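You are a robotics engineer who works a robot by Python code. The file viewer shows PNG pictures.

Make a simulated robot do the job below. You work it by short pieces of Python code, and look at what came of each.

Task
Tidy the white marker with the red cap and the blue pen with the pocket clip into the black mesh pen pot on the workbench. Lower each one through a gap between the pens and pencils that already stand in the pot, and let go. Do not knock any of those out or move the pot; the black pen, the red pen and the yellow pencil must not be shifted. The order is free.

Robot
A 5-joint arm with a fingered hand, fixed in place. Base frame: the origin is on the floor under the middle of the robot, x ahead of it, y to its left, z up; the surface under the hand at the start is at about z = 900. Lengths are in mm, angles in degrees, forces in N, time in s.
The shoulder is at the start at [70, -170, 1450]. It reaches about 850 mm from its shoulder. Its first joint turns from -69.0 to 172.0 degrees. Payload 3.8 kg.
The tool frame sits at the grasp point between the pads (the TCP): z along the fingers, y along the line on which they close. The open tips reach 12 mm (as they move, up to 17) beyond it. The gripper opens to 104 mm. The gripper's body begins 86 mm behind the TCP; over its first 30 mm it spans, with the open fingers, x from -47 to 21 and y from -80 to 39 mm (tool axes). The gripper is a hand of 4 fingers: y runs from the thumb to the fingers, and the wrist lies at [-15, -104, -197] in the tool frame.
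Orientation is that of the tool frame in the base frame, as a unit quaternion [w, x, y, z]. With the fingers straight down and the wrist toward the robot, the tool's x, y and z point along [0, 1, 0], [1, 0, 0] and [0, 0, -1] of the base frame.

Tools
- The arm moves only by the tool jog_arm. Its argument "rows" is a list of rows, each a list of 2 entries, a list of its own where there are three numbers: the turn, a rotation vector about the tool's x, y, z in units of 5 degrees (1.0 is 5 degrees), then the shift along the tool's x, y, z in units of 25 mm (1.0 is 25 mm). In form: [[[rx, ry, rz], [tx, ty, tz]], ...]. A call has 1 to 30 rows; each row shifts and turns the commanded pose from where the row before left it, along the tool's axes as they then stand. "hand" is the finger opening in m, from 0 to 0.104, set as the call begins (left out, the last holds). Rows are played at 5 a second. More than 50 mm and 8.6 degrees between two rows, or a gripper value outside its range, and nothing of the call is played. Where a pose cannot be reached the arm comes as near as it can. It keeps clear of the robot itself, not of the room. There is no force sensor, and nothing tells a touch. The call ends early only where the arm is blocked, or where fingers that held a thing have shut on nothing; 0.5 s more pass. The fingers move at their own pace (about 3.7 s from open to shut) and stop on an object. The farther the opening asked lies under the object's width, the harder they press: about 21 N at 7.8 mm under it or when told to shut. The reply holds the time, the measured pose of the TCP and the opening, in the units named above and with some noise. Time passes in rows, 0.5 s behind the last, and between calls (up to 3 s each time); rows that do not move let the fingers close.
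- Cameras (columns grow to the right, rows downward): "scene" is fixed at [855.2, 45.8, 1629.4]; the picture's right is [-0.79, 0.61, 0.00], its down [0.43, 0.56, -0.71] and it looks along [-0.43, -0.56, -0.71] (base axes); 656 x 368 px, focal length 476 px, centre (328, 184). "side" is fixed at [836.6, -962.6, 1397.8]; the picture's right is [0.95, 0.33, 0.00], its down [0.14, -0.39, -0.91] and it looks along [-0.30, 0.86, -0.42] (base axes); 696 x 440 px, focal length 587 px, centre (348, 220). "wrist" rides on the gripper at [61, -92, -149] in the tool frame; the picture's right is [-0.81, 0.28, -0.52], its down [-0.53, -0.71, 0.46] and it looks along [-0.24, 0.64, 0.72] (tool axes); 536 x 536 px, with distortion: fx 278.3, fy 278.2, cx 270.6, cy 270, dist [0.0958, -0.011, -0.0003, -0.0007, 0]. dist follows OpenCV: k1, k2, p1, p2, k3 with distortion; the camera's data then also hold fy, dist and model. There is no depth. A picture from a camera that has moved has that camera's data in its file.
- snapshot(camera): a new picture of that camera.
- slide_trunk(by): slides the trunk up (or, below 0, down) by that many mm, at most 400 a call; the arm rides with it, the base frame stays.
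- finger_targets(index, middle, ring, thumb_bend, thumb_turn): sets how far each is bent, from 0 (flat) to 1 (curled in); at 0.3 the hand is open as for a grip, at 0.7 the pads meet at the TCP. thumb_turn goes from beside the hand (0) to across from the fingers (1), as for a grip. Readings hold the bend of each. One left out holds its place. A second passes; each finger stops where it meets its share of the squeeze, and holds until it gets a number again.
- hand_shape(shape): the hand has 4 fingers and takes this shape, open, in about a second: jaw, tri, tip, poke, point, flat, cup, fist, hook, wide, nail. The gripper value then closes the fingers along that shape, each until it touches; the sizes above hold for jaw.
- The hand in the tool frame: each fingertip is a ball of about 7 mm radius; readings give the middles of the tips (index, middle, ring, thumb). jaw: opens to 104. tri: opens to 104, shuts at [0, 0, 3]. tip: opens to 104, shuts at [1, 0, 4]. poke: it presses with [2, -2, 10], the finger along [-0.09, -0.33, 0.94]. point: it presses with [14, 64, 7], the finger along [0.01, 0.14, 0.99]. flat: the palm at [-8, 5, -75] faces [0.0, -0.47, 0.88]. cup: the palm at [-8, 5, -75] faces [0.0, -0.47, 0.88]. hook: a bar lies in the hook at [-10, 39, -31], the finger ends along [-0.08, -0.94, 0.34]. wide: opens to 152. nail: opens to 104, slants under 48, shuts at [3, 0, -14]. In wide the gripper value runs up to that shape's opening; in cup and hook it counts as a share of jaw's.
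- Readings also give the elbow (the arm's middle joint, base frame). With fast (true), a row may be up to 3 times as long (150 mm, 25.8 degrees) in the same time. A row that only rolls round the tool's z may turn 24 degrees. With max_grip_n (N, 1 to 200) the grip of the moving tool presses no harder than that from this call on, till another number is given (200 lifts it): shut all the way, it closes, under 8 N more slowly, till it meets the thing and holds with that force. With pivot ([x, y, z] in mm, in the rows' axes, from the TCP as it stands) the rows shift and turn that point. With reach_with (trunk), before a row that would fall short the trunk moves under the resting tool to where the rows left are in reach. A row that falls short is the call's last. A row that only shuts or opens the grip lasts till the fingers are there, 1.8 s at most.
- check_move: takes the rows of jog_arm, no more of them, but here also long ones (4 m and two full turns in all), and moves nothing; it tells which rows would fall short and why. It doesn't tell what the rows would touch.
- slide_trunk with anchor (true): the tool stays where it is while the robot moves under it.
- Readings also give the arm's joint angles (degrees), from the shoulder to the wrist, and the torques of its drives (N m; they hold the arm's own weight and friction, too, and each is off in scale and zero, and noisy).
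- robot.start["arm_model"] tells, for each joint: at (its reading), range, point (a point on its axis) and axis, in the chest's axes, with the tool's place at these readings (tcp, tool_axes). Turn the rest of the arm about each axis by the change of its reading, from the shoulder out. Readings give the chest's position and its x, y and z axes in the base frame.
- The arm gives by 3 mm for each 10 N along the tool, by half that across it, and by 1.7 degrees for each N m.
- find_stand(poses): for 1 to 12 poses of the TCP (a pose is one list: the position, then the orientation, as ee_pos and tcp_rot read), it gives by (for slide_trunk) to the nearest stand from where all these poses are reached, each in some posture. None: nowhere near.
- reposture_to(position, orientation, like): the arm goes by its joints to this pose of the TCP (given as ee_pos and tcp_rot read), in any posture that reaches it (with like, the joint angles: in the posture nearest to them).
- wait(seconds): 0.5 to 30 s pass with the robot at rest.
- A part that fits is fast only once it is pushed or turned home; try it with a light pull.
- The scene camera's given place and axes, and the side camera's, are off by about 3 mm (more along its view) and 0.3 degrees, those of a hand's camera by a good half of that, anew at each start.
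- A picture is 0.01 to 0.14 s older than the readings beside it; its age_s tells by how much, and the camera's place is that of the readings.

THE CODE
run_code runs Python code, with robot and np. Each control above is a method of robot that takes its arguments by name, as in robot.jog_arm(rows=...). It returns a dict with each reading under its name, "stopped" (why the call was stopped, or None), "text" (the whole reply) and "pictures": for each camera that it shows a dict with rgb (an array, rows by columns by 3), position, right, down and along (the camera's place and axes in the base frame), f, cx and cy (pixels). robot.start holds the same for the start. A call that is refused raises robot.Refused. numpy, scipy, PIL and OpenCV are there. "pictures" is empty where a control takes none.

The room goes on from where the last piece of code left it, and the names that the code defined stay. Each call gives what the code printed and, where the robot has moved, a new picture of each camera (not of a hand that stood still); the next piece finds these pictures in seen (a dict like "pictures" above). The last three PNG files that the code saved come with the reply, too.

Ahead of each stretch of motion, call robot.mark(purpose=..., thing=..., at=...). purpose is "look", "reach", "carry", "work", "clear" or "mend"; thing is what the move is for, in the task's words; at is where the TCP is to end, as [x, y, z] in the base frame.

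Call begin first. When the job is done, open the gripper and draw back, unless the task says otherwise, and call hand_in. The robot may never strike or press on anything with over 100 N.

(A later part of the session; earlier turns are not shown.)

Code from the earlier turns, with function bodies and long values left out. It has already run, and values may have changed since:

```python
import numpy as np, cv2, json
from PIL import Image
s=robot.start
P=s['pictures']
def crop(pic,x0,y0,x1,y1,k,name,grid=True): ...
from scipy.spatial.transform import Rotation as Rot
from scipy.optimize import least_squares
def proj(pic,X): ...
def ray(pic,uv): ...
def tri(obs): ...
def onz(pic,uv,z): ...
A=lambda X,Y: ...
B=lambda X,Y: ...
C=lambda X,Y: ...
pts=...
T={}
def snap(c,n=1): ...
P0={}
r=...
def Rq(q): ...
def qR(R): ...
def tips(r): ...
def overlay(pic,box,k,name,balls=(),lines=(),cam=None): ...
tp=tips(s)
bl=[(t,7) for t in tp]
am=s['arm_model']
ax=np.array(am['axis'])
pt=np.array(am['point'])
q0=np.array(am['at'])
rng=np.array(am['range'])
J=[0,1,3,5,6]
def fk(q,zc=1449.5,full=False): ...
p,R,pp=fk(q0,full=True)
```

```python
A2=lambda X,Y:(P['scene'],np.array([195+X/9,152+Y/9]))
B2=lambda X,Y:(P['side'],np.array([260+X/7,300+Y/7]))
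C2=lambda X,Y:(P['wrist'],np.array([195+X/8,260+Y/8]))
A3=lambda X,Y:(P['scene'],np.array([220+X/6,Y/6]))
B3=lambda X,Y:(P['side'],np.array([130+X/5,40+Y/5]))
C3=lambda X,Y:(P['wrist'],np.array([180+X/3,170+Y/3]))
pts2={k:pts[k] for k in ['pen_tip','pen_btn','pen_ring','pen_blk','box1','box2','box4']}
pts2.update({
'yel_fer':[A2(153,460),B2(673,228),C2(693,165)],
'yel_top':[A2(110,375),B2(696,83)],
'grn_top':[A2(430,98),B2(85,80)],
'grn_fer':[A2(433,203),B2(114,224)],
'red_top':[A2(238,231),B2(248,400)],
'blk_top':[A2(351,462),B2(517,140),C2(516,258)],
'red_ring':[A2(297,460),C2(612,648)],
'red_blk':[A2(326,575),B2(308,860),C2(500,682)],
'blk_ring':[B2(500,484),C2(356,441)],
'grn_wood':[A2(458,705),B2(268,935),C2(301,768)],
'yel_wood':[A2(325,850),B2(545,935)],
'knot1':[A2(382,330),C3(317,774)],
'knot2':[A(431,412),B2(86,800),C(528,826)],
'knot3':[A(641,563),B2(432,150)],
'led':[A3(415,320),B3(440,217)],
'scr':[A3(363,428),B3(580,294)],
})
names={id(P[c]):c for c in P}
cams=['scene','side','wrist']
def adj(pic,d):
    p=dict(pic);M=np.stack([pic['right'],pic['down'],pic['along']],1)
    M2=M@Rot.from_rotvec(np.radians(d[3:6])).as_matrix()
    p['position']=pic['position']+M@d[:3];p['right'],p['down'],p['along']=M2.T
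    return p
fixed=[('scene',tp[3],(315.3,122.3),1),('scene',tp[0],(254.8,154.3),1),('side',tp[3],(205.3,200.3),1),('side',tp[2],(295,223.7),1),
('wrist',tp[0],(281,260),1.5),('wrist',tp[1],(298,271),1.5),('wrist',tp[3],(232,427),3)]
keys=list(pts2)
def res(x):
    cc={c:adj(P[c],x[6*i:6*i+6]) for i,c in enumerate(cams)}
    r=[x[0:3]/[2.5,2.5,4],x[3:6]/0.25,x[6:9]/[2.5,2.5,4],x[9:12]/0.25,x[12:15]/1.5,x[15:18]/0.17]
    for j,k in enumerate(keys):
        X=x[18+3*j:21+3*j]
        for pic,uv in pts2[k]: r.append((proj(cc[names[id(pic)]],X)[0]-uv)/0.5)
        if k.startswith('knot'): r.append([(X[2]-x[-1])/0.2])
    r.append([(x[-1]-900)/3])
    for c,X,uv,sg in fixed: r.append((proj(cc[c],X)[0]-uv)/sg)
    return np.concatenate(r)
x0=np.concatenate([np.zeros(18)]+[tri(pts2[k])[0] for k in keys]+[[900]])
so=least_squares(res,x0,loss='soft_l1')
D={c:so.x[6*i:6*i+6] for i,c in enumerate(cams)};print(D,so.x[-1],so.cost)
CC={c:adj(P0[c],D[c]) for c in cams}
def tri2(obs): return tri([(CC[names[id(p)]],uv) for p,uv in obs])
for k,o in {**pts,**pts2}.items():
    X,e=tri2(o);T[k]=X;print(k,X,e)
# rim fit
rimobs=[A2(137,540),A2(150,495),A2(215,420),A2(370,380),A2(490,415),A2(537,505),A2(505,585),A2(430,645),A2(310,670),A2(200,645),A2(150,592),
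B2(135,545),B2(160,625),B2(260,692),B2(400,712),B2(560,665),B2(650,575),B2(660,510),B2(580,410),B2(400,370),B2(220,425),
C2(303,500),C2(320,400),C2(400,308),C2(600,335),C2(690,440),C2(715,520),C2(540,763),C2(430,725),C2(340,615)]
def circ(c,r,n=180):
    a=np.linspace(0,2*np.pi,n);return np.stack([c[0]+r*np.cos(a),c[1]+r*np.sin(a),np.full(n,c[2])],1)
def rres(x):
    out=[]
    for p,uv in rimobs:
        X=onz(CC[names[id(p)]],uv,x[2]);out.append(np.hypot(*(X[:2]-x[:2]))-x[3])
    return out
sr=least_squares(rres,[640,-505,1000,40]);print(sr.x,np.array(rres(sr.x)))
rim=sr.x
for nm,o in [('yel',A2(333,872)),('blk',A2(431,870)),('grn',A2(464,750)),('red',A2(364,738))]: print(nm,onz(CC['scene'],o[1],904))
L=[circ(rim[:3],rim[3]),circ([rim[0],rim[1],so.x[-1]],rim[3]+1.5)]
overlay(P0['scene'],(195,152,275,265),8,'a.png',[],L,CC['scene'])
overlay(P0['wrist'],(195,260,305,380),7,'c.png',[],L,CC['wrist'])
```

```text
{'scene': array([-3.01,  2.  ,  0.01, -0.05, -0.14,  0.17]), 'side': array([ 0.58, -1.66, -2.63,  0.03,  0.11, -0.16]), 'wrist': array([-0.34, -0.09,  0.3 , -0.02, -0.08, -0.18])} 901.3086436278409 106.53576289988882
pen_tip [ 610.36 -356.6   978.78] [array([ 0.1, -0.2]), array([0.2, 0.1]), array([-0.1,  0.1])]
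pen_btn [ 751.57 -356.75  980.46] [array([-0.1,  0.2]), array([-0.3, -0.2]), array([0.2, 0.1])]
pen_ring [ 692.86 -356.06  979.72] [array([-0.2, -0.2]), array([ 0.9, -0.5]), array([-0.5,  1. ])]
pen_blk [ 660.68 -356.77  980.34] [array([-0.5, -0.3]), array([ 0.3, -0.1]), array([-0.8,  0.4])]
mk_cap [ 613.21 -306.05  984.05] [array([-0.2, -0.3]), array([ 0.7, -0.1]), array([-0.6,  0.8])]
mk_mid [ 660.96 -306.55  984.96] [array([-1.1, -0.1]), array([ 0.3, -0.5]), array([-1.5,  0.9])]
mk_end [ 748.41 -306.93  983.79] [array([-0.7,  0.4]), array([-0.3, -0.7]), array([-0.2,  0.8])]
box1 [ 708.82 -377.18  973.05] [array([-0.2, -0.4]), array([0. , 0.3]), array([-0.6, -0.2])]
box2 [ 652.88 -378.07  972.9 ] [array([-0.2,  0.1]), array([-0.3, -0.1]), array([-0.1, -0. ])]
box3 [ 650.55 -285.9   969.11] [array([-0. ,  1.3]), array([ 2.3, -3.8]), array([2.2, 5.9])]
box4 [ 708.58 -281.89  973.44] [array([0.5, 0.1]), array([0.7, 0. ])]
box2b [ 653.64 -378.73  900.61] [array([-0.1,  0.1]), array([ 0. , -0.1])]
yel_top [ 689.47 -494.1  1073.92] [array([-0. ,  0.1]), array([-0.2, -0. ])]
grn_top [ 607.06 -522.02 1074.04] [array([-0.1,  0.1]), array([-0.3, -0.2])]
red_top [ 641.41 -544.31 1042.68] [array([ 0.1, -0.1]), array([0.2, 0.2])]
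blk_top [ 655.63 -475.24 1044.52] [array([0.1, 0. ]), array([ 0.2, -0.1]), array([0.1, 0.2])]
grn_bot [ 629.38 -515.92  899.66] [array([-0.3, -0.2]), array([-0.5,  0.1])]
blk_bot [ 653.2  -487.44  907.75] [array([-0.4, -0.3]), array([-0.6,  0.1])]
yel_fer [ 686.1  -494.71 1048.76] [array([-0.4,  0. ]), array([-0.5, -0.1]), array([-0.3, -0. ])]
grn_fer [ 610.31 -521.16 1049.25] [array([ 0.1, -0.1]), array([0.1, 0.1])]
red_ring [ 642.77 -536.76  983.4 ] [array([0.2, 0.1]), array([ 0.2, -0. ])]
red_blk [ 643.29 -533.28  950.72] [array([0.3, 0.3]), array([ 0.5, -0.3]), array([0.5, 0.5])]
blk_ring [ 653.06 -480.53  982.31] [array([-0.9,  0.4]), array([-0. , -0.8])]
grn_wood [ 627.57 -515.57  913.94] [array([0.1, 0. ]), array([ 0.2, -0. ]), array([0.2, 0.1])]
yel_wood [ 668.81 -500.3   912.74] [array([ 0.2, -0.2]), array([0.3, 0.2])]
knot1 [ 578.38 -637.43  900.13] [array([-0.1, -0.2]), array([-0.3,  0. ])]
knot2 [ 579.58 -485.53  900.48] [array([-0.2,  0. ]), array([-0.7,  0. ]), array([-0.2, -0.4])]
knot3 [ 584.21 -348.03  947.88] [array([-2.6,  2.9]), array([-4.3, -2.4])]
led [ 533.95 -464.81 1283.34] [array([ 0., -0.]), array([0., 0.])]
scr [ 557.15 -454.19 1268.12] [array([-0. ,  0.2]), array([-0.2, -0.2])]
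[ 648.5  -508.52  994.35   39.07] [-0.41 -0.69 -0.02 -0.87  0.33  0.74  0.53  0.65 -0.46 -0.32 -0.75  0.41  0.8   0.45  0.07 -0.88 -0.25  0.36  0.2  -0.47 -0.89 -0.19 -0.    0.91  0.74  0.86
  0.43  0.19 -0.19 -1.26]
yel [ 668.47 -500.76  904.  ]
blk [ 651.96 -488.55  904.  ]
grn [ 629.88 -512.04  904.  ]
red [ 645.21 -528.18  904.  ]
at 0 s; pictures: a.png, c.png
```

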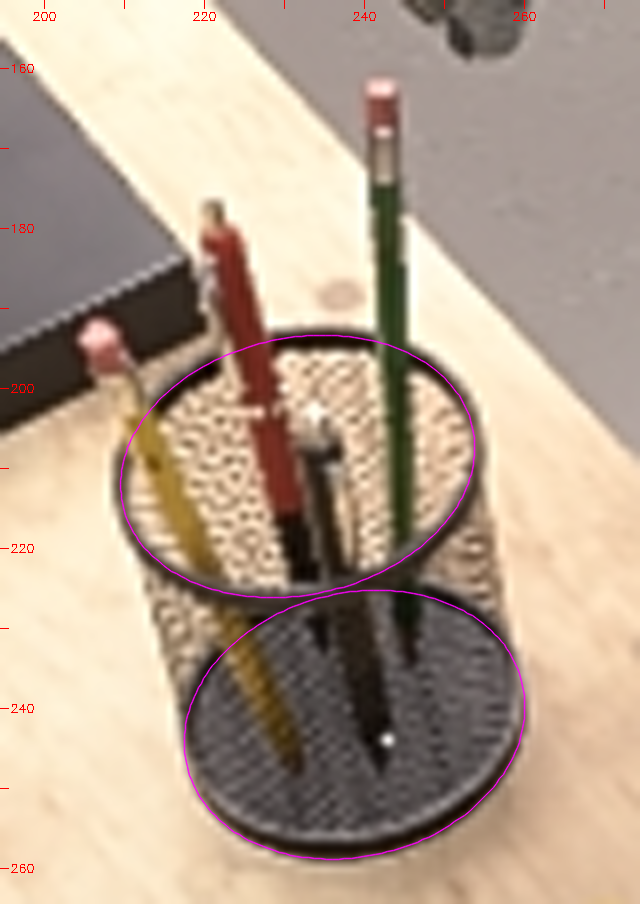

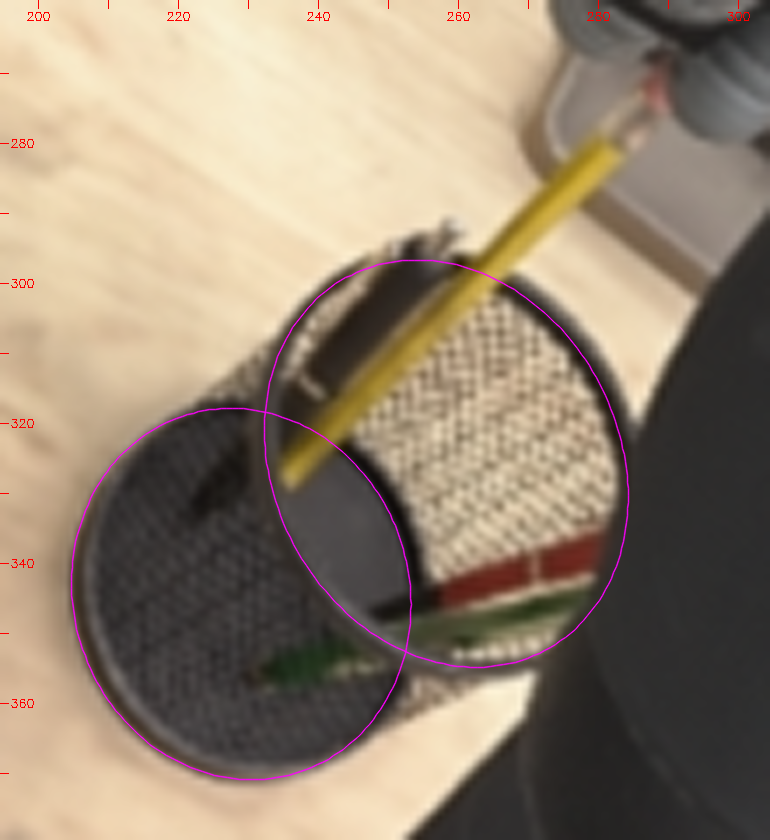

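```python
pts2.pop('knot3');keys=list(pts2)
x0=np.concatenate([np.zeros(18)]+[tri(pts2[k])[0] for k in keys]+[[900]])
so=least_squares(res,x0)
D={c:so.x[6*i:6*i+6] for i,c in enumerate(cams)};print(D,so.x[-1],so.cost)
CC={c:adj(P0[c],D[c]) for c in cams}
for k,o in {**pts,**pts2}.items():
    X,e=tri2(o);T[k]=X;print(k,X)
rim=least_squares(rres,[640,-505,1000,40]).x;print(rim)
axn=ax/np.maximum(np.linalg.norm(ax,axis=1,keepdims=True),1e-9)
Ks=[np.array([[0,-a[2],a[1]],[a[2],0,-a[0]],[-a[1],a[0],0]]) for a in axn]
TA=Rot.from_matrix(np.array(am['tool_axes']).T).as_matrix();TC=np.array(am['tcp'])
def fk5(q,zc,full=False):
    R=np.eye(3);t=np.zeros(3);pp=[]
    for n,i in enumerate(J):
        pp.append(R@pt[i]+t)
        a=np.radians(q[n]-q0[i]);K=Ks[i];Ri=np.eye(3)+np.sin(a)*K+(1-np.cos(a))*K@K
        t=R@(pt[i]-Ri@pt[i])+t;R=R@Ri
    c=np.array([0.5,-0.1,zc])
    if full: return R@TC+t+c,R@TA,np.array(pp)+c
    return R@TC+t+c,R@TA
lo=rng[J,0];hi=rng[J,1];qs=q0[J]
def ik_axis(X,dw,gt,dt,zc,seed):
    def f(q):
        p,R=fk5(q,zc);return np.concatenate([p+R@gt-X,200*(R@dt-dw)])
    o=least_squares(f,np.clip(seed,lo+.01,hi-.01),bounds=(lo,hi),max_nfev=60)
    return o.x,np.linalg.norm(o.fun)
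def all_ik(X,dw,gt,dt,zc,n=10):
    rs=np.random.RandomState(0);out=[]
    for i in range(n):
        q,e=ik_axis(X,dw,gt,dt,zc,qs if i==0 else rs.uniform(lo,hi))
        if e<0.5 and not any(np.abs(q-o).max()<2 for o in out): out.append(q)
    return out
import time;t0=time.time()
for sl in [15,35]:
  dt=np.array([np.cos(np.radians(sl)),0,np.sin(np.radians(sl))])
  for zc in [1450,1400,1350,1300,1250,1200,1100]:
    for q in all_ik(np.array([632,-330,982.]),np.array([1,0,0.]),np.zeros(3),dt,zc,6):
        p,R=fk5(q,zc);print('pick',sl,zc,q,'y',R[:,1],'z',R[:,2])
print(time.time()-t0)
```

```text
{'scene': array([-2.5 ,  1.21,  0.51, -0.1 , -0.18,  0.13]), 'side': array([ 0.26, -0.61, -2.84,  0.14,  0.14, -0.2 ]), 'wrist': array([-0.42, -0.15,  0.35, -0.02, -0.1 , -0.14])} 900.5648451210443 22.77888198893162
pen_tip [ 610.32 -356.42  979.18]
pen_btn [ 751.45 -356.55  980.79]
pen_ring [ 692.77 -355.86  980.09]
pen_blk [ 660.61 -356.57  980.72]
mk_cap [ 613.16 -305.9   984.55]
mk_mid [ 660.87 -306.39  985.43]
mk_end [ 748.28 -306.76  984.21]
box1 [ 708.72 -376.97  973.37]
box2 [ 652.82 -377.86  973.25]
box3 [ 650.47 -285.75  969.63]
box4 [ 708.38 -281.78  973.88]
box2b [ 653.62 -378.42  900.97]
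yel_top [ 689.41 -494.01 1073.98]
grn_top [ 607.05 -521.98 1074.07]
red_top [ 641.41 -544.24 1042.7 ]
blk_top [ 655.58 -475.06 1044.62]
grn_bot [ 629.4  -515.64  899.78]
blk_bot [ 653.18 -487.17  907.93]
yel_fer [ 686.04 -494.55 1048.82]
grn_fer [ 610.31 -521.09 1049.31]
red_ring [ 642.77 -536.54  983.44]
red_blk [ 643.29 -533.04  950.78]
blk_ring [ 653.02 -480.26  982.39]
grn_wood [ 627.59 -515.3   914.08]
yel_wood [ 668.84 -500.07  912.95]
knot1 [ 578.46 -637.3   899.9 ]
knot2 [ 579.62 -485.24  900.71]
led [ 533.84 -464.95 1283.37]
scr [ 557.04 -454.28 1268.19]
[ 648.46 -508.33  994.42   39.07]
pick 15 1450 [ 35.74  15.57  57.7  -80.35  89.94] y [ 0.   -0.92 -0.4 ] z [ 0.26  0.38 -0.89]
pick 15 1400 [ 36.26  16.45  66.68 -89.71  89.3 ] y [ 0.   -0.92 -0.38] z [ 0.26  0.37 -0.89]
pick 15 1350 [ 38.35  17.27  73.06 -98.    88.31] y [ 0.   -0.93 -0.37] z [ 0.26  0.36 -0.9 ]
pick 15 1300 [  41.69   18.     77.41 -105.49   87.03] y [ 0.   -0.93 -0.37] z [ 0.26  0.36 -0.9 ]
pick 15 1250 [  46.09   18.62   79.95 -112.25   85.56] y [ 0.   -0.93 -0.37] z [ 0.26  0.36 -0.9 ]
pick 15 1100 [ 42.89  15.68  28.19  97.86 -70.01] y [-0.    0.88  0.48] z [ 0.26 -0.46  0.85]
pick 35 1450 [ 22.68  16.47  73.05 -67.46 105.78] y [ 0.   -0.91 -0.41] z [ 0.57  0.33 -0.75]
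pick 35 1400 [ 23.47  17.57  81.67 -76.68 105.08] y [-0.   -0.92 -0.39] z [ 0.57  0.32 -0.75]
pick 35 1350 [ 25.63  18.55  88.35 -85.27 103.94] y [ 0.   -0.93 -0.37] z [ 0.57  0.3  -0.76]
pick 35 1300 [ 29.02  19.39  93.38 -93.35 102.41] y [ 0.   -0.94 -0.35] z [ 0.57  0.29 -0.77]
pick 35 1250 [  33.52   20.04   96.85 -100.94  100.56] y [ 0.   -0.94 -0.34] z [ 0.57  0.28 -0.77]
pick 35 1200 [ 32.49  15.87  31.2   89.71 -57.65] y [-0.    0.83  0.55] z [ 0.57 -0.45  0.68]
pick 35 1200 [  39.02   20.5    98.79 -107.99   98.49] y [ 0.   -0.94 -0.34] z [ 0.57  0.28 -0.77]
pick 35 1100 [ 24.65  21.93  63.63  65.68 -57.06] y [0.   0.89 0.46] z [ 0.57 -0.37  0.73]
0.8774135112762451
at 0 s; pictures: none, as the robot has not moved
```

```python
def dtool(al): return np.array([np.cos(np.radians(al)),0,np.sin(np.radians(al))])
def az(v): return np.degrees(np.arctan2(v[1],v[0]))
for al in [210,195,180,165,150,135,120,60]:
  for zc in [1485,1450,1400,1350,1300,1250,1200,1150]:
    for q in all_ik(np.array([640,-330,982.]),np.array([1,0,0.]),np.zeros(3),dtool(al),zc,8):
        p,R=fk5(q,zc)
        if R[2,2]<0: print('pick',al,zc,q.round(0),'roll %.0f'%np.degrees(np.arcsin(R[2,1])),'z',R[:,2])
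```

```text
pick 180 1350 [ 60.  10.  34. -93. -99.] roll -42 z [ 0.   -0.67 -0.74]
pick 180 1300 [  61.   11.   42. -102.  -99.] roll -42 z [ 0.   -0.67 -0.74]
pick 180 1250 [  64.   11.   46. -109. -100.] roll -42 z [ 0.   -0.67 -0.74]
pick 180 1200 [  68.   11.   47. -115. -101.] roll -41 z [-0.   -0.66 -0.75]
pick 165 1485 [  47.    9.   32.  -66. -106.] roll -46 z [ 0.26 -0.69 -0.67]
pick 165 1450 [  44.    9.   44.  -76. -106.] roll -46 z [ 0.26 -0.7  -0.67]
pick 165 1400 [  43.   10.   55.  -86. -106.] roll -47 z [ 0.26 -0.7  -0.66]
pick 165 1350 [  45.   10.   63.  -95. -107.] roll -47 z [ 0.26 -0.71 -0.66]
pick 165 1300 [  47.   11.   68. -102. -107.] roll -47 z [ 0.26 -0.71 -0.66]
pick 165 1250 [  51.   11.   71. -109. -108.] roll -47 z [ 0.26 -0.71 -0.66]
pick 150 1485 [  32.    9.   55.  -63. -115.] roll -51 z [ 0.5  -0.68 -0.54]
pick 150 1450 [  32.   10.   63.  -70. -115.] roll -52 z [ 0.5  -0.68 -0.54]
pick 150 1400 [  32.   10.   72.  -80. -115.] roll -52 z [ 0.5  -0.69 -0.53]
pick 150 1350 [  34.   11.   78.  -88. -116.] roll -53 z [ 0.5  -0.69 -0.52]
pick 150 1300 [  37.   11.   83.  -96. -117.] roll -53 z [ 0.5  -0.69 -0.52]
pick 150 1250 [  42.   12.   86. -103. -118.] roll -53 z [ 0.5  -0.7  -0.52]
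pick 150 1200 [  47.   12.   88. -110. -119.] roll -53 z [ 0.5  -0.69 -0.52]
pick 135 1485 [  23.   10.   64.  -52. -126.] roll -59 z [ 0.71 -0.61 -0.37]
pick 135 1450 [  23.   11.   72.  -60. -126.] roll -59 z [ 0.71 -0.61 -0.36]
pick 135 1400 [  23.   11.   81.  -69. -126.] roll -60 z [ 0.71 -0.61 -0.35]
pick 135 1350 [  25.   12.   88.  -78. -127.] roll -61 z [ 0.71 -0.62 -0.34]
pick 135 1300 [  28.   13.   93.  -86. -128.] roll -62 z [ 0.71 -0.62 -0.33]
pick 135 1250 [  32.   13.   97.  -94. -129.] roll -63 z [ 0.71 -0.63 -0.32]
pick 135 1200 [  38.   13.   99. -101. -131.] roll -63 z [ 0.71 -0.63 -0.32]
pick 135 1150 [  44.   13.  100. -108. -132.] roll -63 z [ 0.71 -0.63 -0.32]
pick 120 1485 [  17.   11.   66.  -40. -141.] roll -70 z [ 0.87 -0.47 -0.17]
pick 120 1450 [  17.   12.   75.  -47. -141.] roll -71 z [ 0.87 -0.47 -0.16]
pick 120 1400 [  17.   13.   84.  -56. -141.] roll -72 z [ 0.87 -0.48 -0.15]
pick 120 1350 [  18.   13.   92.  -66. -142.] roll -73 z [ 0.87 -0.48 -0.14]
pick 120 1300 [  21.   14.   98.  -74. -143.] roll -75 z [ 0.87 -0.48 -0.13]
pick 120 1250 [  24.   15.  103.  -83. -145.] roll -76 z [ 0.87 -0.48 -0.12]
pick 120 1200 [  29.   15.  106.  -91. -146.] roll -77 z [ 0.87 -0.49 -0.11]
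pick 120 1150 [  35.   15.  108.  -98. -148.] roll -78 z [ 0.87 -0.49 -0.11]
pick 60 1485 [ 16.  16.  66. -37. 130.] roll -37 z [ 0.87  0.3  -0.4 ]
pick 60 1450 [ 14.  17.  75. -45. 131.] roll -36 z [ 0.87  0.3  -0.4 ]
pick 60 1400 [ 14.  18.  85. -54. 130.] roll -35 z [ 0.87  0.28 -0.41]
pick 60 1350 [ 15.  20.  93. -63. 129.] roll -33 z [ 0.87  0.27 -0.42]
pick 60 1300 [ 18.  21.  99. -72. 128.] roll -31 z [ 0.87  0.25 -0.43]
pick 60 1250 [ 22.  22. 104. -80. 125.] roll -29 z [ 0.87  0.24 -0.44]
pick 60 1200 [ 26.  22. 108. -88. 123.] roll -27 z [ 0.87  0.23 -0.45]
pick 60 1200 [-51. 147. 104. -20. -80.] roll -52 z [ 0.87  0.4  -0.31]
pick 60 1150 [ 32.  23. 110. -96. 120.] roll -25 z [ 0.87  0.22 -0.45]
pick 60 1150 [-43. 142. 104.  -9. -79.] roll -60 z [ 0.87  0.43 -0.25]
at 0 s; pictures: none, as the robot has not moved
```

```python
for al in [180,165,150,135,120,60,35,15]:
  for zc in [1485,1450,1400,1350,1300,1250,1200,1150,1100,1050]:
    for q in all_ik(np.array([648,-508,1045.]),np.array([0,0,-1.]),np.zeros(3),dtool(al),zc,8):
        p,R=fk5(q,zc)
        print('place',al,zc,q.round(0),'from az %.0f'%(az(-R[:,2])%360),'y az %.0f'%(az(R[:,1])%360))
```

```text
place 180 1400 [ 22.  34.  41.  23. 121.] from az 203 y az 293
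place 180 1350 [ 17.  39.  56.  13. 127.] from az 204 y az 294
place 180 1300 [ 14.  43.  67.   4. 132.] from az 204 y az 294
place 180 1250 [ 13.  48.  76.  -5. 136.] from az 203 y az 293
place 180 1200 [ 13.  52.  84. -15. 140.] from az 201 y az 291
place 180 1150 [ 15.  54.  91. -27. 142.] from az 197 y az 287
place 180 1100 [ 21.  54.  97. -40. 139.] from az 191 y az 281
place 180 1050 [ 29.  52.  99. -52. 133.] from az 185 y az 275
place 180 1050 [ -37.  131.  100.  -59. -127.] from az 182 y az 272
place 165 1485 [ 27.  30.  29.  18. 108.] from az 198 y az 288
place 165 1450 [ 20.  33.  46.   7. 112.] from az 198 y az 288
place 165 1400 [ 15.  37.  61.  -5. 117.] from az 198 y az 288
place 165 1350 [ 13.  41.  73. -15. 121.] from az 197 y az 287
place 165 1300 [ 13.  44.  82. -26. 125.] from az 194 y az 284
place 165 1250 [ 15.  47.  89. -37. 127.] from az 191 y az 281
place 165 1250 [ -65.  138.   91.  -59. -116.] from az 183 y az 273
place 165 1200 [ 19.  48.  95. -48. 127.] from az 186 y az 276
place 165 1200 [ -55.  134.   95.  -56. -124.] from az 183 y az 273
place 165 1150 [ 25.  47.  98. -59. 124.] from az 182 y az 272
place 165 1150 [ -44.  130.   97.  -50. -133.] from az 186 y az 276
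place 165 1100 [ -34.  125.   98.  -41. -143.] from az 191 y az 281
place 165 1100 [ 33.  46. 100. -67. 119.] from az 179 y az 269
place 165 1050 [ -25.  121.   94.  -26. -152.] from az 198 y az 288
place 165 1050 [ 41.  45.  99. -74. 114.] from az 178 y az 268
place 150 1485 [ 21.  31.  50. -11. 103.] from az 195 y az 285
place 150 1450 [ 18.  34.  60. -20. 106.] from az 194 y az 284
place 150 1400 [ 17.  37.  72. -31. 109.] from az 192 y az 282
place 150 1350 [ 17.  39.  80. -42. 112.] from az 188 y az 278
place 150 1300 [ 20.  41.  87. -53. 113.] from az 185 y az 275
place 150 1250 [ -56.  133.   90.  -40. -136.] from az 191 y az 281
place 150 1250 [ 24.  42.  92. -63. 112.] from az 182 y az 272
place 150 1200 [ -46.  128.   92.  -32. -146.] from az 195 y az 285
place 150 1200 [ 30.  42.  95. -71. 110.] from az 179 y az 269
place 150 1150 [ -36.  123.   89.  -20. -157.] from az 203 y az 293
place 150 1150 [ 36.  42.  96. -78. 107.] from az 177 y az 267
place 150 1100 [ -29.  121.   84.   -4. -163.] from az 211 y az 301
place 150 1100 [ 44.  41.  96. -84. 102.] from az 177 y az 267
place 150 1050 [ -26.  123.   77.    9. -164.] from az 217 y az 307
place 135 1485 [ 24.  31.  55. -33.  93.] from az 192 y az 282
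place 135 1450 [ 23.  32.  64. -41.  96.] from az 190 y az 280
place 135 1400 [ 23.  34.  73. -52.  98.] from az 187 y az 277
place 135 1350 [ 26.  36.  80. -62.  99.] from az 184 y az 274
place 135 1300 [ -61.  135.   82.  -23. -146.] from az 200 y az 290
place 135 1300 [ 29.  37.  84. -71.  98.] from az 182 y az 272
place 135 1250 [ -52.  130.   82.  -15. -156.] from az 206 y az 296
place 135 1250 [ 34.  38.  87. -79.  97.] from az 180 y az 270
place 135 1200 [ -44.  127.   80.   -4. -165.] from az 213 y az 303
place 135 1150 [ -39.  127.   74.    9. -171.] from az 220 y az 310
place 135 1150 [ 47.  38.  89. -91.  90.] from az 179 y az 269
place 135 1100 [ 54.  38.  87. -95.  85.] from az 180 y az 270
place 135 1050 [ -33.  130.   62.   30. -171.] from az 228 y az 318
place 135 1050 [ 62.  37.  84. -97.  79.] from az 182 y az 272
place 120 1485 [ 31.  29.  52. -47.  79.] from az 194 y az 284
place 120 1450 [ 31.  31.  60. -55.  81.] from az 192 y az 282
place 120 1400 [ 32.  32.  68. -65.  82.] from az 189 y az 279
place 120 1350 [ 35.  33.  73. -74.  83.] from az 187 y az 277
place 120 1300 [ 39.  34.  77. -81.  81.] from az 185 y az 275
place 120 1300 [ -61.  135.   72.   -2. -165.] from az 216 y az 306
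place 120 1250 [ 44.  35.  79. -88.  79.] from az 185 y az 275
place 120 1200 [ 50.  35.  79. -93.  75.] from az 185 y az 275
place 120 1150 [ 56.  36.  79. -97.  71.] from az 186 y az 276
place 120 1100 [  64.   35.   76. -100.   65.] from az 189 y az 279
place 120 1050 [  72.   35.   72. -101.   58.] from az 193 y az 283
place 60 1485 [ 39.  26.  45. -44. -16.] from az 86 y az 356
place 60 1450 [ 38.  27.  52. -52. -14.] from az 85 y az 355
place 60 1400 [ 40.  28.  60. -61. -13.] from az 83 y az 353
place 60 1350 [ 42.  29.  65. -70. -14.] from az 81 y az 351
place 60 1300 [-61. 141.  71.  -1. 111.] from az 107 y az 17
place 60 1300 [ 46.  30.  69. -77. -15.] from az 80 y az 350
place 60 1250 [-53. 139.  72.   6. 103.] from az 113 y az 23
place 60 1250 [ 51.  31.  70. -82. -17.] from az 80 y az 350
place 60 1200 [-47. 137.  70.  16.  96.] from az 119 y az 29
place 60 1200 [ 57.  31.  71. -87. -21.] from az 81 y az 351
place 60 1150 [-43. 137.  66.  26.  92.] from az 125 y az 35
place 60 1150 [ 63.  31.  70. -91. -25.] from az 82 y az 352
place 60 1100 [-40. 138.  60.  35.  91.] from az 128 y az 38
place 60 1100 [ 70.  31.  67. -94. -30.] from az 85 y az 355
place 60 1050 [-38. 140.  53.  44.  93.] from az 130 y az 40
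place 60 1050 [ 78.  30.  62. -96. -36.] from az 88 y az 358
place 35 1485 [ 25.  27.  56. -24. -40.] from az 112 y az 22
place 35 1450 [ 24.  28.  64. -32. -38.] from az 111 y az 21
place 35 1400 [ 25.  30.  73. -42. -36.] from az 108 y az 18
place 35 1350 [ 28.  31.  79. -52. -36.] from az 106 y az 16
place 35 1300 [-63. 143.  85. -34.  95.] from az 112 y az 22
place 35 1300 [ 31.  32.  83. -60. -36.] from az 104 y az 14
place 35 1250 [-54. 140.  88. -29.  87.] from az 115 y az 25
place 35 1250 [ 36.  33.  86. -68. -38.] from az 102 y az 12
place 35 1200 [-45. 136.  89. -22.  79.] from az 120 y az 30
place 35 1200 [ 42.  33.  87. -74. -40.] from az 101 y az 11
place 35 1150 [-36. 132.  88. -11.  71.] from az 127 y az 37
place 35 1150 [ 49.  33.  87. -80. -43.] from az 100 y az 10
place 35 1100 [-30. 131.  84.   2.  65.] from az 134 y az 44
place 35 1100 [ 56.  32.  86. -85. -47.] from az 101 y az 11
place 35 1050 [-26. 131.  79.  13.  63.] from az 139 y az 49
place 35 1050 [ 63.  31.  83. -88. -52.] from az 102 y az 12
place 15 1485 [ 21.  27.  49.   4. -55.] from az 126 y az 36
place 15 1450 [ 18.  29.  60.  -4. -52.] from az 126 y az 36
place 15 1400 [ 16.  32.  72. -15. -49.] from az 125 y az 35
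place 15 1350 [ 17.  35.  80. -25. -47.] from az 123 y az 33
place 15 1300 [ 19.  37.  87. -35. -45.] from az 120 y az 30
place 15 1250 [-62. 145.  92. -56.  83.] from az 113 y az 23
place 15 1250 [ 23.  38.  92. -45. -46.] from az 117 y az 27
place 15 1200 [-53. 142.  95. -52.  77.] from az 115 y az 25
place 15 1200 [ 28.  38.  95. -54. -47.] from az 114 y az 24
place 15 1150 [-44. 139.  97. -46.  70.] from az 117 y az 27
place 15 1150 [ 35.  37.  96. -62. -50.] from az 112 y az 22
place 15 1100 [-35. 135.  98. -38.  63.] from az 121 y az 31
place 15 1100 [ 42.  36.  96. -68. -54.] from az 110 y az 20
place 15 1050 [-27. 132.  96. -27.  57.] from az 126 y az 36
at 0 s; pictures: none, as the robot has not moved
```

```python
R0=Rq(s['tcp_rot']);p0=np.array(s['ee_pos'])
def ontool(obs,xt,p=p0,R=R0):
    o,d=ray(CC[names[id(obs[0])]],obs[1]);o=R.T@(o-p);d=R.T@d
    return o+d*(xt-o[0])/d[0]
for n,o,xt in [('rMCP',B3(660,525),-37),('rPIP',B3(772,735),-41),('rDIP',B3(808,862),-38),('rtip',B3(825,922),-28),
 ('mMCP',B3(745,490),-13),('mPIP',B3(855,718),-21),('mDIP',B3(878,860),-19),('tIP',B3(385,730),-9),('tMCP',B3(438,580),0),('tbase',B3(470,480),0),('ttip',B3(377,802),0)]:
    print(n,ontool(o,xt))
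for n,o,xt in [('iMCP',A3(292,635),14),('iPIP',A3(265,805),18),('iDIP',A3(243,885),15),('itip',A3(213,927),6),('mPIP',A3(153,782),-3),('mDIP',A3(165,872),-3),('tIP',A3(578,700),9),('tMCP',A3(535,610),0),('tbase',A3(490,510),0)]:
    print(n,ontool(o,xt))
print('knob',tri([(CC['scene'],np.array([143.5,96.5])),(CC['side'],np.array([244,418.]))]))
for uv in [(220,184),(133,227),(103,183),(186,148)]: print(onz(CC['scene'],uv,920))
for uv in [(421,367),(118,39),(300,237)]: print('edge',onz(CC['scene'],uv,900))
for uv in [(365,337),(325,367)]: print('tray',onz(CC['scene'],uv,905))
crop(P0['scene'],215,250,330,345,9,'a.png')
crop(P0['side'],325,270,455,345,8,'b.png')
crop(P0['wrist'],70,180,200,305,8,'c.png');
```

```text
rMCP [-37.    32.89 -81.81]
rPIP [-41.    55.98 -44.26]
rDIP [-38.    61.03 -17.54]
rtip [-28.    59.59  -0.13]
mMCP [-13.    39.11 -82.45]
mPIP [-21.    64.33 -41.52]
mDIP [-19.    67.49 -11.01]
tIP [ -9.   -49.67 -19.57]
tMCP [  0.   -39.02 -51.31]
tbase [  0.   -29.31 -73.9 ]
ttip [ -0.   -59.49   1.92]
iMCP [ 14.    31.29 -78.95]
iPIP [ 18.    46.09 -38.05]
iDIP [ 15.    53.36 -14.53]
itip [ 6.   58.73  2.63]
mPIP [ -3.    64.33 -40.84]
mDIP [ -3.    65.06 -12.76]
tIP [  9.   -53.82 -17.38]
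tMCP [  0.   -47.52 -43.64]
tbase [  0.   -35.3  -78.74]
knob (array([ 685.69, -719.58, 1135.81]), [array([-0.2,  0.2]), array([-0.9, -0.5])])
[ 608.09 -652.52  920.  ]
[ 797.17 -651.85  920.  ]
[ 801.15 -806.74  920.  ]
[ 613.12 -802.38  920.  ]
edge [ 548.85 -122.01  900.  ]
edge [  543.17 -1429.75   900.  ]
edge [ 548.83 -447.74  900.  ]
tray [ 586.91 -211.58  905.  ]
tray [ 668.35 -211.95  905.  ]
at 0 s; pictures: a.png, b.png, c.png
```

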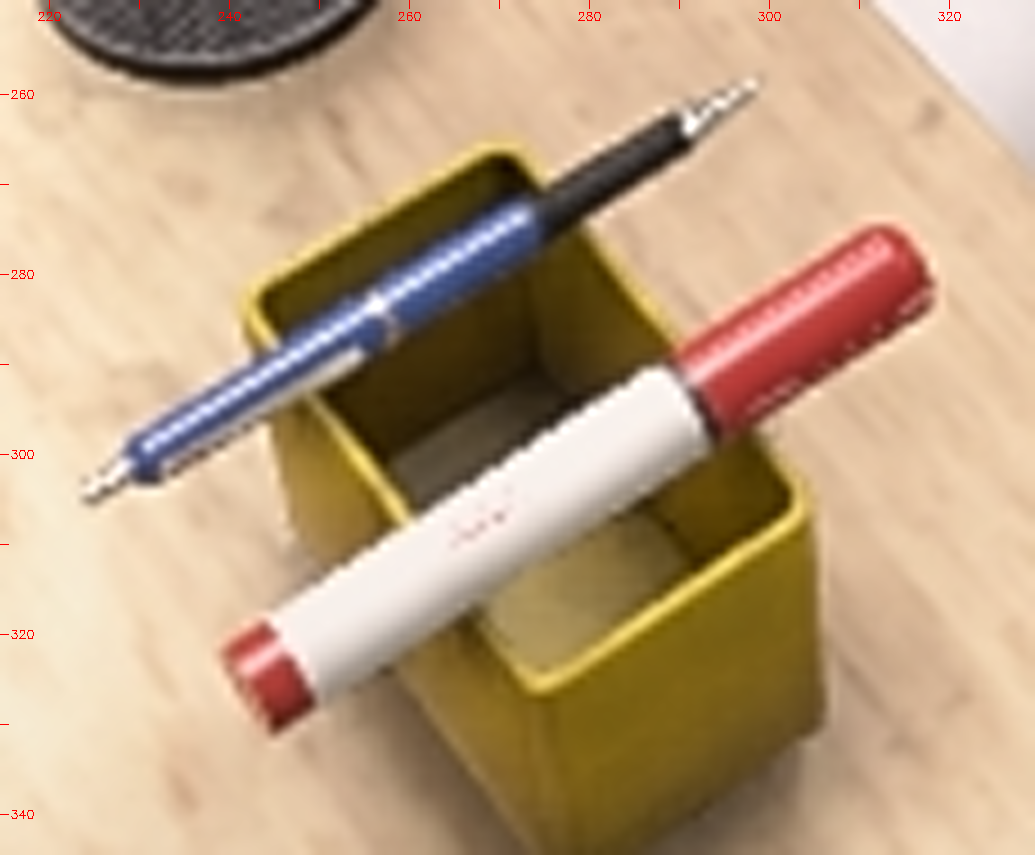

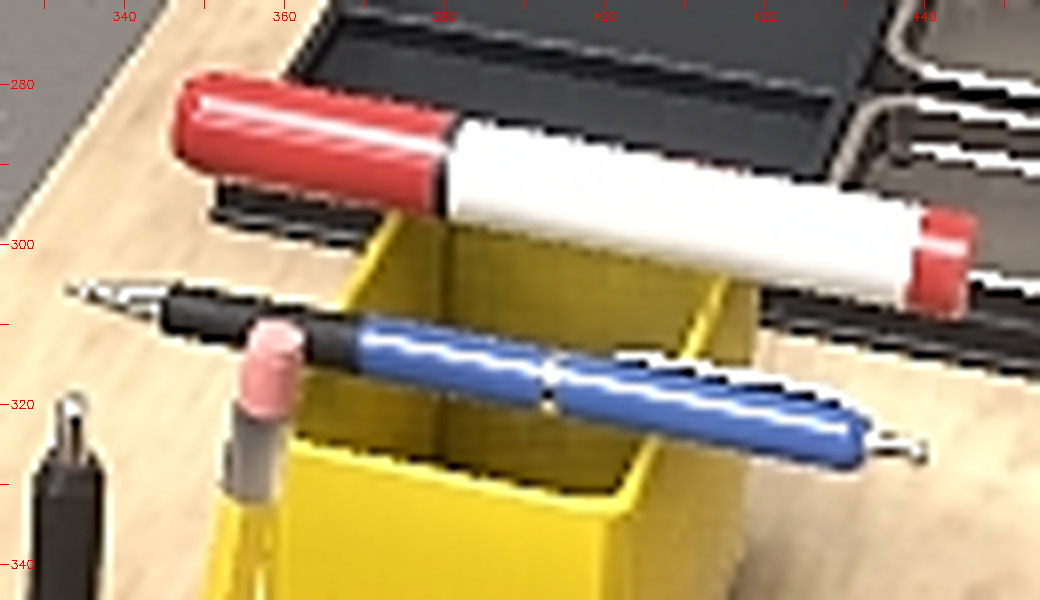

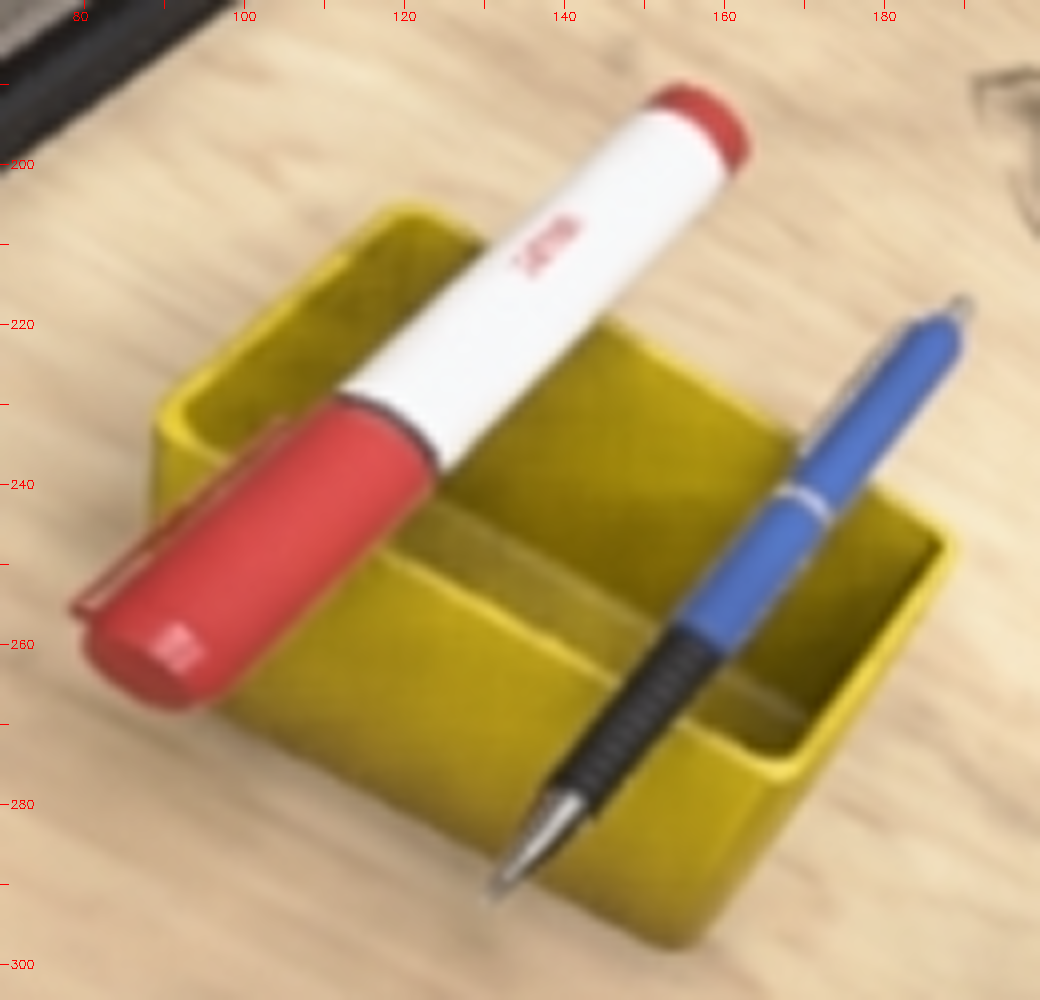

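```python
print('cone base',tri([(CC['side'],np.array([345.4,308.1])),(CC['scene'],np.array([291.4,264.2])),(CC['wrist'],np.array([141.9,279.6]))]))
chains={'i':([(13,31,-81),(9,52,-40),(7,60,-13),(6,58.7,3)],[10.5,10,8.5,7]),
'm':([(-13,37,-83),(-12,63,-41),(-11,66,-12),(-11,60,3.6)],[10.5,10,8.5,7]),
'r':([(-37,33,-82),(-32,55,-44),(-30,61,-17),(-28,60,0)],[10.5,10,8.5,7]),
't':([(0,-30,-76),(0,-42,-48),(0,-52,-18.5),(0,-59.5,2)],[17,12,10,7.3])}
def hand_balls(g,ring=True):
    out=[]
    for k,(c,r) in chains.items():
        c=np.array(c,float);v=c[-1]-c[0];Lh=np.hypot(v[1],v[2])
        yt=(g/2+7.3)*(-1 if k=='t' else 1)
        da=np.arcsin((yt-c[0,1])/Lh)-np.arctan2(v[1],v[2])
        u=c-c[0];c=c[0]+np.stack([u[:,0],u[:,1]*np.cos(da)+u[:,2]*np.sin(da),-u[:,1]*np.sin(da)+u[:,2]*np.cos(da)],1)
        for j in range(3):
            for t in np.linspace(0,1,7): out.append([*(c[j]*(1-t)+c[j+1]*t),r[j]*(1-t)+r[j+1]*t])
    for x in (-30,-12,6):
        for t in np.linspace(0,1,5): out.append([x,25-55*t,-95-45*t,19])
    out+= [[-15,-65,-150,42],[-15,-104,-197,50],[61,-92,-149,28]]
    return np.array(out)
print(hand_balls(9)[[20,41,62,83]])
PC=np.array([648.5,-508.4]);FL=903.
items={'yel':(np.array([667.8,-500.5,903]),T['yel_top'],4),'blk':(np.array([651.8,-488.3,903]),T['blk_top'],5.5),
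'grn':(np.array([629,-514.8,903]),T['grn_top'],4),'red':(np.array([644.5,-527.8,903]),T['red_top'],5.5)}
def segd(X,a,b):
    v=b-a;t=np.clip((X-a)@v/(v@v),0,1);return np.linalg.norm(X-a-t[:,None]*v,axis=1)
def clear(X,r,its):
    o={k:(segd(X,a,b)-r-rr).min() for k,(a,b,rr) in its.items()}
    o['rim']=(np.hypot(np.linalg.norm(X[:,:2]-PC,axis=1)-39.1,np.maximum(X[:,2]-994.5,0))-r-1.8).min()
    return o
def pol(r,a): return PC+r*np.array([np.cos(np.radians(a)),np.sin(np.radians(a))])
def line(r0,a0,a1,rad,gap=1.5):
    b=np.array([*pol(r0,a0),FL]);t=np.array([*pol(37.3-rad-gap,a1),994.5]);u=(t-b)/np.linalg.norm(t-b);return b,u
fmt=lambda o:' '.join('%s %.1f'%kv for kv in o.items())
gt=np.array([0,0,4.])
print('PEN near gap')
for sl in [12,20]:
  for a1 in [130,140,150]:
    for h in [5,12]:
        b,u=line(6,139,a1,4.5);X=b+u*(114.5+h)
        q,e=ik_axis(X,-u,gt,dtool(sl),1449.5,np.array([20,28,60,-10,-50.]));p,R=fk5(q,1449.5)
        hb=hand_balls(20);print(sl,a1,h,q.round(0),'%.1f'%e,'az %.0f'%az(-R[:,2]),fmt(clear(p+hb[:,:3]@R.T,hb[:,3],items)))
b,u=line(6,139,140,4.5,0);it2=dict(items,blue=(b,b+141*u,4.5))
print('MARKER far gap')
for sl in [25,35]:
  for a1 in [305,320]:
    for h in [10,20,30,40]:
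        b,u=line(10,319,a1,8.5);X=b+u*(118+h)
        q,e=ik_axis(X,-u,gt,dtool(sl),1449.5,np.array([20,28,60,-30,-40.]));p,R=fk5(q,1449.5)
        hb=hand_balls(26);print(sl,a1,h,q.round(0),'%.1f'%e,'az %.0f'%az(-R[:,2]),fmt(clear(p+hb[:,:3]@R.T,hb[:,3],it2)))
```

```text
cone base (array([ 627.64, -356.38,  980.75]), [array([ 0.3, -0.2]), array([-0.6, -0.2]), array([-0.9,  0.6])])
[[  6.    11.8    5.34   7.  ]
 [-11.    11.8    2.99   7.  ]
 [-28.    11.8    1.69   7.  ]
 [  0.   -11.8    5.38   7.3 ]]
PEN near gap
12 130 5 [ 15.  26.  48.  28. -68.] 0.0 az 137 yel 40.3 blk 6.6 grn 14.9 red 42.4 rim 8.3
12 130 12 [ 13.  27.  51.  26. -68.] 0.0 az 137 yel 42.7 blk 8.3 grn 16.6 red 44.8 rim 15.2
12 140 5 [ 15.  27.  45.  32. -65.] 0.0 az 137 yel 42.3 blk 9.4 grn 10.4 red 40.8 rim 8.8
12 140 12 [ 13.  28.  48.  30. -65.] 0.0 az 138 yel 44.9 blk 11.3 grn 11.9 red 43.0 rim 15.7
12 150 5 [ 15.  27.  42.  36. -62.] 0.0 az 138 yel 44.0 blk 12.8 grn 6.4 red 38.9 rim 9.4
12 150 12 [ 14.  28.  46.  34. -61.] 0.0 az 138 yel 46.7 blk 14.8 grn 7.6 red 41.0 rim 16.2
20 130 5 [ 12.  28.  57.  14. -62.] 0.0 az 134 yel 40.5 blk 6.6 grn 15.2 red 42.9 rim 8.3
20 130 12 [ 11.  28.  60.  12. -61.] 0.0 az 135 yel 42.9 blk 8.5 grn 17.0 red 45.3 rim 15.2
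20 140 5 [ 11.  28.  56.  18. -58.] 0.0 az 135 yel 42.6 blk 9.7 grn 10.9 red 41.4 rim 9.0
20 140 12 [ 10.  29.  58.  17. -58.] 0.0 az 136 yel 45.1 blk 11.5 grn 12.4 red 43.6 rim 15.9
20 150 5 [ 11.  29.  54.  22. -55.] 0.0 az 136 yel 44.2 blk 13.0 grn 7.0 red 39.5 rim 9.9
20 150 12 [ 10.  30.  57.  20. -54.] 0.0 az 137 yel 46.9 blk 14.9 grn 8.3 red 41.6 rim 16.7
MARKER far gap
25 305 10 [ 33.  27.  48. -26. -42.] 0.0 az 107 yel -11.7 blk 11.0 grn 7.9 red -8.4 blue 15.9 rim 18.5
25 305 20 [ 33.  28.  50. -28. -41.] 0.0 az 107 yel -11.9 blk 17.1 grn 9.7 red -7.7 blue 25.5 rim 28.4
25 305 30 [ 33.  28.  52. -30. -41.] 0.0 az 106 yel -12.7 blk 24.3 grn 11.3 red -3.0 blue 35.1 rim 38.4
25 305 40 [ 34.  28.  53. -32. -41.] 0.0 az 106 yel -11.0 blk 32.4 grn 14.5 red 5.5 blue 44.7 rim 48.3
25 320 10 [ 35.  26.  47. -27. -47.] 0.0 az 107 yel -3.5 blk 15.9 grn 17.6 red 1.2 blue 17.0 rim 18.0
25 320 20 [ 35.  27.  48. -29. -47.] 0.0 az 107 yel -3.6 blk 21.1 grn 19.8 red 2.6 blue 26.4 rim 27.9
25 320 30 [ 35.  27.  50. -31. -47.] 0.0 az 106 yel -3.4 blk 27.0 grn 22.2 red 5.7 blue 35.9 rim 37.9
25 320 40 [ 36.  27.  51. -33. -47.] 0.0 az 106 yel -3.6 blk 34.0 grn 25.1 red 12.0 blue 45.4 rim 47.8
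35 305 10 [ 40.  27.  42. -35. -36.] 0.0 az 97 yel -7.0 blk 24.4 grn 14.2 red -7.4 blue 27.1 rim 18.5
35 305 20 [ 40.  27.  44. -37. -36.] 0.0 az 97 yel -7.7 blk 30.6 grn 16.1 red -6.6 blue 35.9 rim 28.4
35 305 30 [ 41.  27.  45. -39. -35.] 0.0 az 96 yel -7.6 blk 37.5 grn 18.2 red -3.6 blue 44.6 rim 38.4
35 305 40 [ 41.  28.  46. -41. -35.] 0.0 az 96 yel -2.2 blk 44.7 grn 21.6 red 4.4 blue 53.1 rim 48.3
35 320 10 [ 42.  26.  40. -35. -42.] 0.0 az 98 yel 0.6 blk 17.7 grn 22.9 red 1.7 blue 28.4 rim 18.1
35 320 20 [ 42.  26.  41. -37. -42.] 0.0 az 97 yel 0.8 blk 24.9 grn 25.4 red 3.3 blue 36.9 rim 28.0
35 320 30 [ 42.  26.  43. -39. -42.] 0.0 az 97 yel 1.1 blk 32.2 grn 27.9 red 5.5 blue 45.3 rim 38.0
35 320 40 [ 43.  26.  44. -41. -42.] 0.0 az 97 yel 1.5 blk 39.8 grn 31.0 red 11.5 blue 53.6 rim 47.9
at 0 s; pictures: none, as the robot has not moved
```

```python
import itertools
def evalp(sl,r0,a0,a1,gap,h,rad,Lg,g,its,zc=1449.5,seed=np.array([30,28,50,-30,-40.])):
    b,u=line(r0,a0,a1,rad,gap);X=b+u*(Lg+h)
    q,e=ik_axis(X,-u,gt,dtool(sl),zc,seed);p,R=fk5(q,zc)
    hb=HB[g];W=p+hb[:,:3]@R.T
    W=np.concatenate([W+u*t for t in (0,8,16,24,32,44,56)]);o=clear(W,np.tile(hb[:,3],7),its)
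    o2=clear(b+np.linspace(3,150,40)[:,None]*u,rad,its);o2.pop('rim')
    return o,o2,q,e,R,np.degrees(np.arccos(u[2]))
HB={g:hand_balls(g) for g in (17,25)}
for nm,rad,Lg,g,its,sls in [('marker',8.5,118,25,it2,[20,30,38]),('pen',4.5,114,17,items,[12,20])]:
  for h in [6,15,25,35]:
    out=[]
    for sl,r0,a1,gap,zc in itertools.product(sls,[8,12],[290,305,320,330,338,346],[1.5,6],[1449.5,1300]):
        a0=319+(a1-319)*0.6
        o,o2,q,e,R,ln=evalp(sl,r0,a0,a1,gap,h,rad,Lg,g,its,zc)
        if e<0.5: out.append((min(min(o.values()),min(o2.values())+3),(sl,r0,a1,gap,zc),'az %.0f lean %.0f'%(az(-R[:,2]),ln),fmt(o),'|',fmt(o2)))
    out.sort(key=lambda t:-t[0])
    for o in out[:3]: print(nm,h,'%.1f'%o[0],*o[1:])
```

```text
marker 6 5.9 (38, 12, 338, 1.5, 1300) az 94 lean 10 yel 7.4 blk 5.9 grn 31.2 red 11.3 blue 27.9 rim 14.8 | yel 4.0 blk 13.4 grn 18.1 red 6.2 blue 5.6
marker 6 5.8 (38, 12, 330, 1.5, 1300) az 93 lean 10 yel 5.8 blk 9.1 grn 28.5 red 7.2 blue 27.9 rim 14.7 | yel 5.1 blk 14.2 grn 17.5 red 5.2 blue 5.7
marker 6 5.7 (38, 12, 338, 1.5, 1449.5) az 98 lean 10 yel 5.7 blk 8.3 grn 29.8 red 10.8 blue 26.6 rim 14.7 | yel 4.0 blk 13.4 grn 18.1 red 6.2 blue 5.6
marker 15 7.0 (38, 12, 338, 1.5, 1300) az 94 lean 10 yel 7.7 blk 12.3 grn 33.7 red 13.0 blue 34.2 rim 23.6 | yel 4.0 blk 13.4 grn 18.1 red 6.2 blue 5.6
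marker 15 6.1 (38, 12, 330, 1.5, 1300) az 93 lean 10 yel 6.1 blk 15.6 grn 30.9 red 8.7 blue 34.6 rim 23.6 | yel 5.1 blk 14.2 grn 17.5 red 5.2 blue 5.7
marker 15 6.0 (38, 12, 338, 1.5, 1449.5) az 98 lean 10 yel 6.0 blk 14.2 grn 32.3 red 12.5 blue 33.6 rim 23.5 | yel 4.0 blk 13.4 grn 18.1 red 6.2 blue 5.6
marker 25 7.0 (38, 12, 338, 1.5, 1300) az 94 lean 10 yel 8.0 blk 19.9 grn 36.5 red 14.8 blue 41.6 rim 33.5 | yel 4.0 blk 13.4 grn 18.1 red 6.2 blue 5.6
marker 25 6.4 (38, 12, 338, 1.5, 1449.5) az 98 lean 10 yel 6.4 blk 21.4 grn 35.1 red 14.4 blue 41.3 rim 33.4 | yel 4.0 blk 13.4 grn 18.1 red 6.2 blue 5.6
marker 25 6.3 (38, 12, 330, 1.5, 1300) az 93 lean 10 yel 6.3 blk 23.2 grn 33.5 red 10.3 blue 42.1 rim 33.5 | yel 5.1 blk 14.2 grn 17.5 red 5.2 blue 5.7
marker 35 7.0 (38, 12, 338, 1.5, 1300) az 94 lean 10 yel 8.4 blk 27.8 grn 39.2 red 18.2 blue 49.1 rim 43.4 | yel 4.0 blk 13.4 grn 18.1 red 6.2 blue 5.6
marker 35 6.8 (38, 12, 338, 1.5, 1449.5) az 98 lean 10 yel 6.8 blk 29.0 grn 37.9 red 17.9 blue 49.0 rim 43.4 | yel 4.0 blk 13.4 grn 18.1 red 6.2 blue 5.6
marker 35 6.5 (38, 12, 330, 1.5, 1300) az 93 lean 10 yel 6.5 blk 30.9 grn 36.1 red 13.9 blue 49.8 rim 43.5 | yel 5.1 blk 14.2 grn 17.5 red 5.2 blue 5.7
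pen 6 2.0 (12, 12, 346, 1.5, 1449.5) az 118 lean 12 yel 3.4 blk 2.0 grn 26.4 red 19.2 rim 10.5 | yel 6.9 blk 16.7 grn 22.7 red 11.3
pen 6 1.8 (20, 12, 338, 1.5, 1449.5) az 112 lean 12 yel 2.2 blk 1.8 grn 26.9 red 15.7 rim 10.3 | yel 8.0 blk 17.5 grn 22.2 red 10.2
pen 6 1.5 (12, 8, 338, 1.5, 1449.5) az 116 lean 14 yel 1.5 blk 3.2 grn 24.2 red 15.2 rim 9.3 | yel 8.5 blk 14.8 grn 18.9 red 9.4
pen 15 4.1 (20, 8, 338, 1.5, 1449.5) az 110 lean 14 yel 4.1 blk 4.6 grn 31.3 red 18.3 rim 18.1 | yel 8.5 blk 14.8 grn 18.9 red 9.4
pen 15 3.8 (20, 8, 330, 1.5, 1300) az 104 lean 14 yel 3.8 blk 4.7 grn 30.7 red 14.3 rim 18.1 | yel 9.3 blk 15.4 grn 18.5 red 8.6
pen 15 2.7 (20, 12, 338, 1.5, 1449.5) az 112 lean 12 yel 2.7 blk 5.2 grn 29.4 red 17.6 rim 19.1 | yel 8.0 blk 17.5 grn 22.2 red 10.2
pen 25 7.6 (20, 8, 346, 1.5, 1449.5) az 111 lean 14 yel 7.6 blk 8.2 grn 38.2 red 25.4 rim 28.0 | yel 7.5 blk 14.2 grn 19.3 red 10.1
pen 25 7.3 (20, 8, 338, 1.5, 1300) az 105 lean 14 yel 7.3 blk 9.1 grn 37.7 red 21.3 rim 28.0 | yel 8.5 blk 14.8 grn 18.9 red 9.4
pen 25 6.0 (20, 8, 346, 1.5, 1300) az 106 lean 14 yel 7.9 blk 6.0 grn 41.2 red 26.0 rim 28.0 | yel 7.5 blk 14.2 grn 19.3 red 10.1
pen 35 8.9 (12, 8, 346, 1.5, 1300) az 111 lean 14 yel 8.9 blk 9.9 grn 40.6 red 28.5 rim 38.0 | yel 7.5 blk 14.2 grn 19.3 red 10.1
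pen 35 8.7 (20, 8, 346, 1.5, 1449.5) az 110 lean 14 yel 8.7 blk 16.3 grn 41.4 red 28.6 rim 37.9 | yel 7.5 blk 14.2 grn 19.3 red 10.1
pen 35 8.5 (20, 12, 346, 1.5, 1300) az 108 lean 12 yel 8.5 blk 13.9 grn 42.4 red 28.0 rim 39.0 | yel 6.9 blk 16.7 grn 22.7 red 11.3
at 0 s; pictures: none, as the robot has not moved
```

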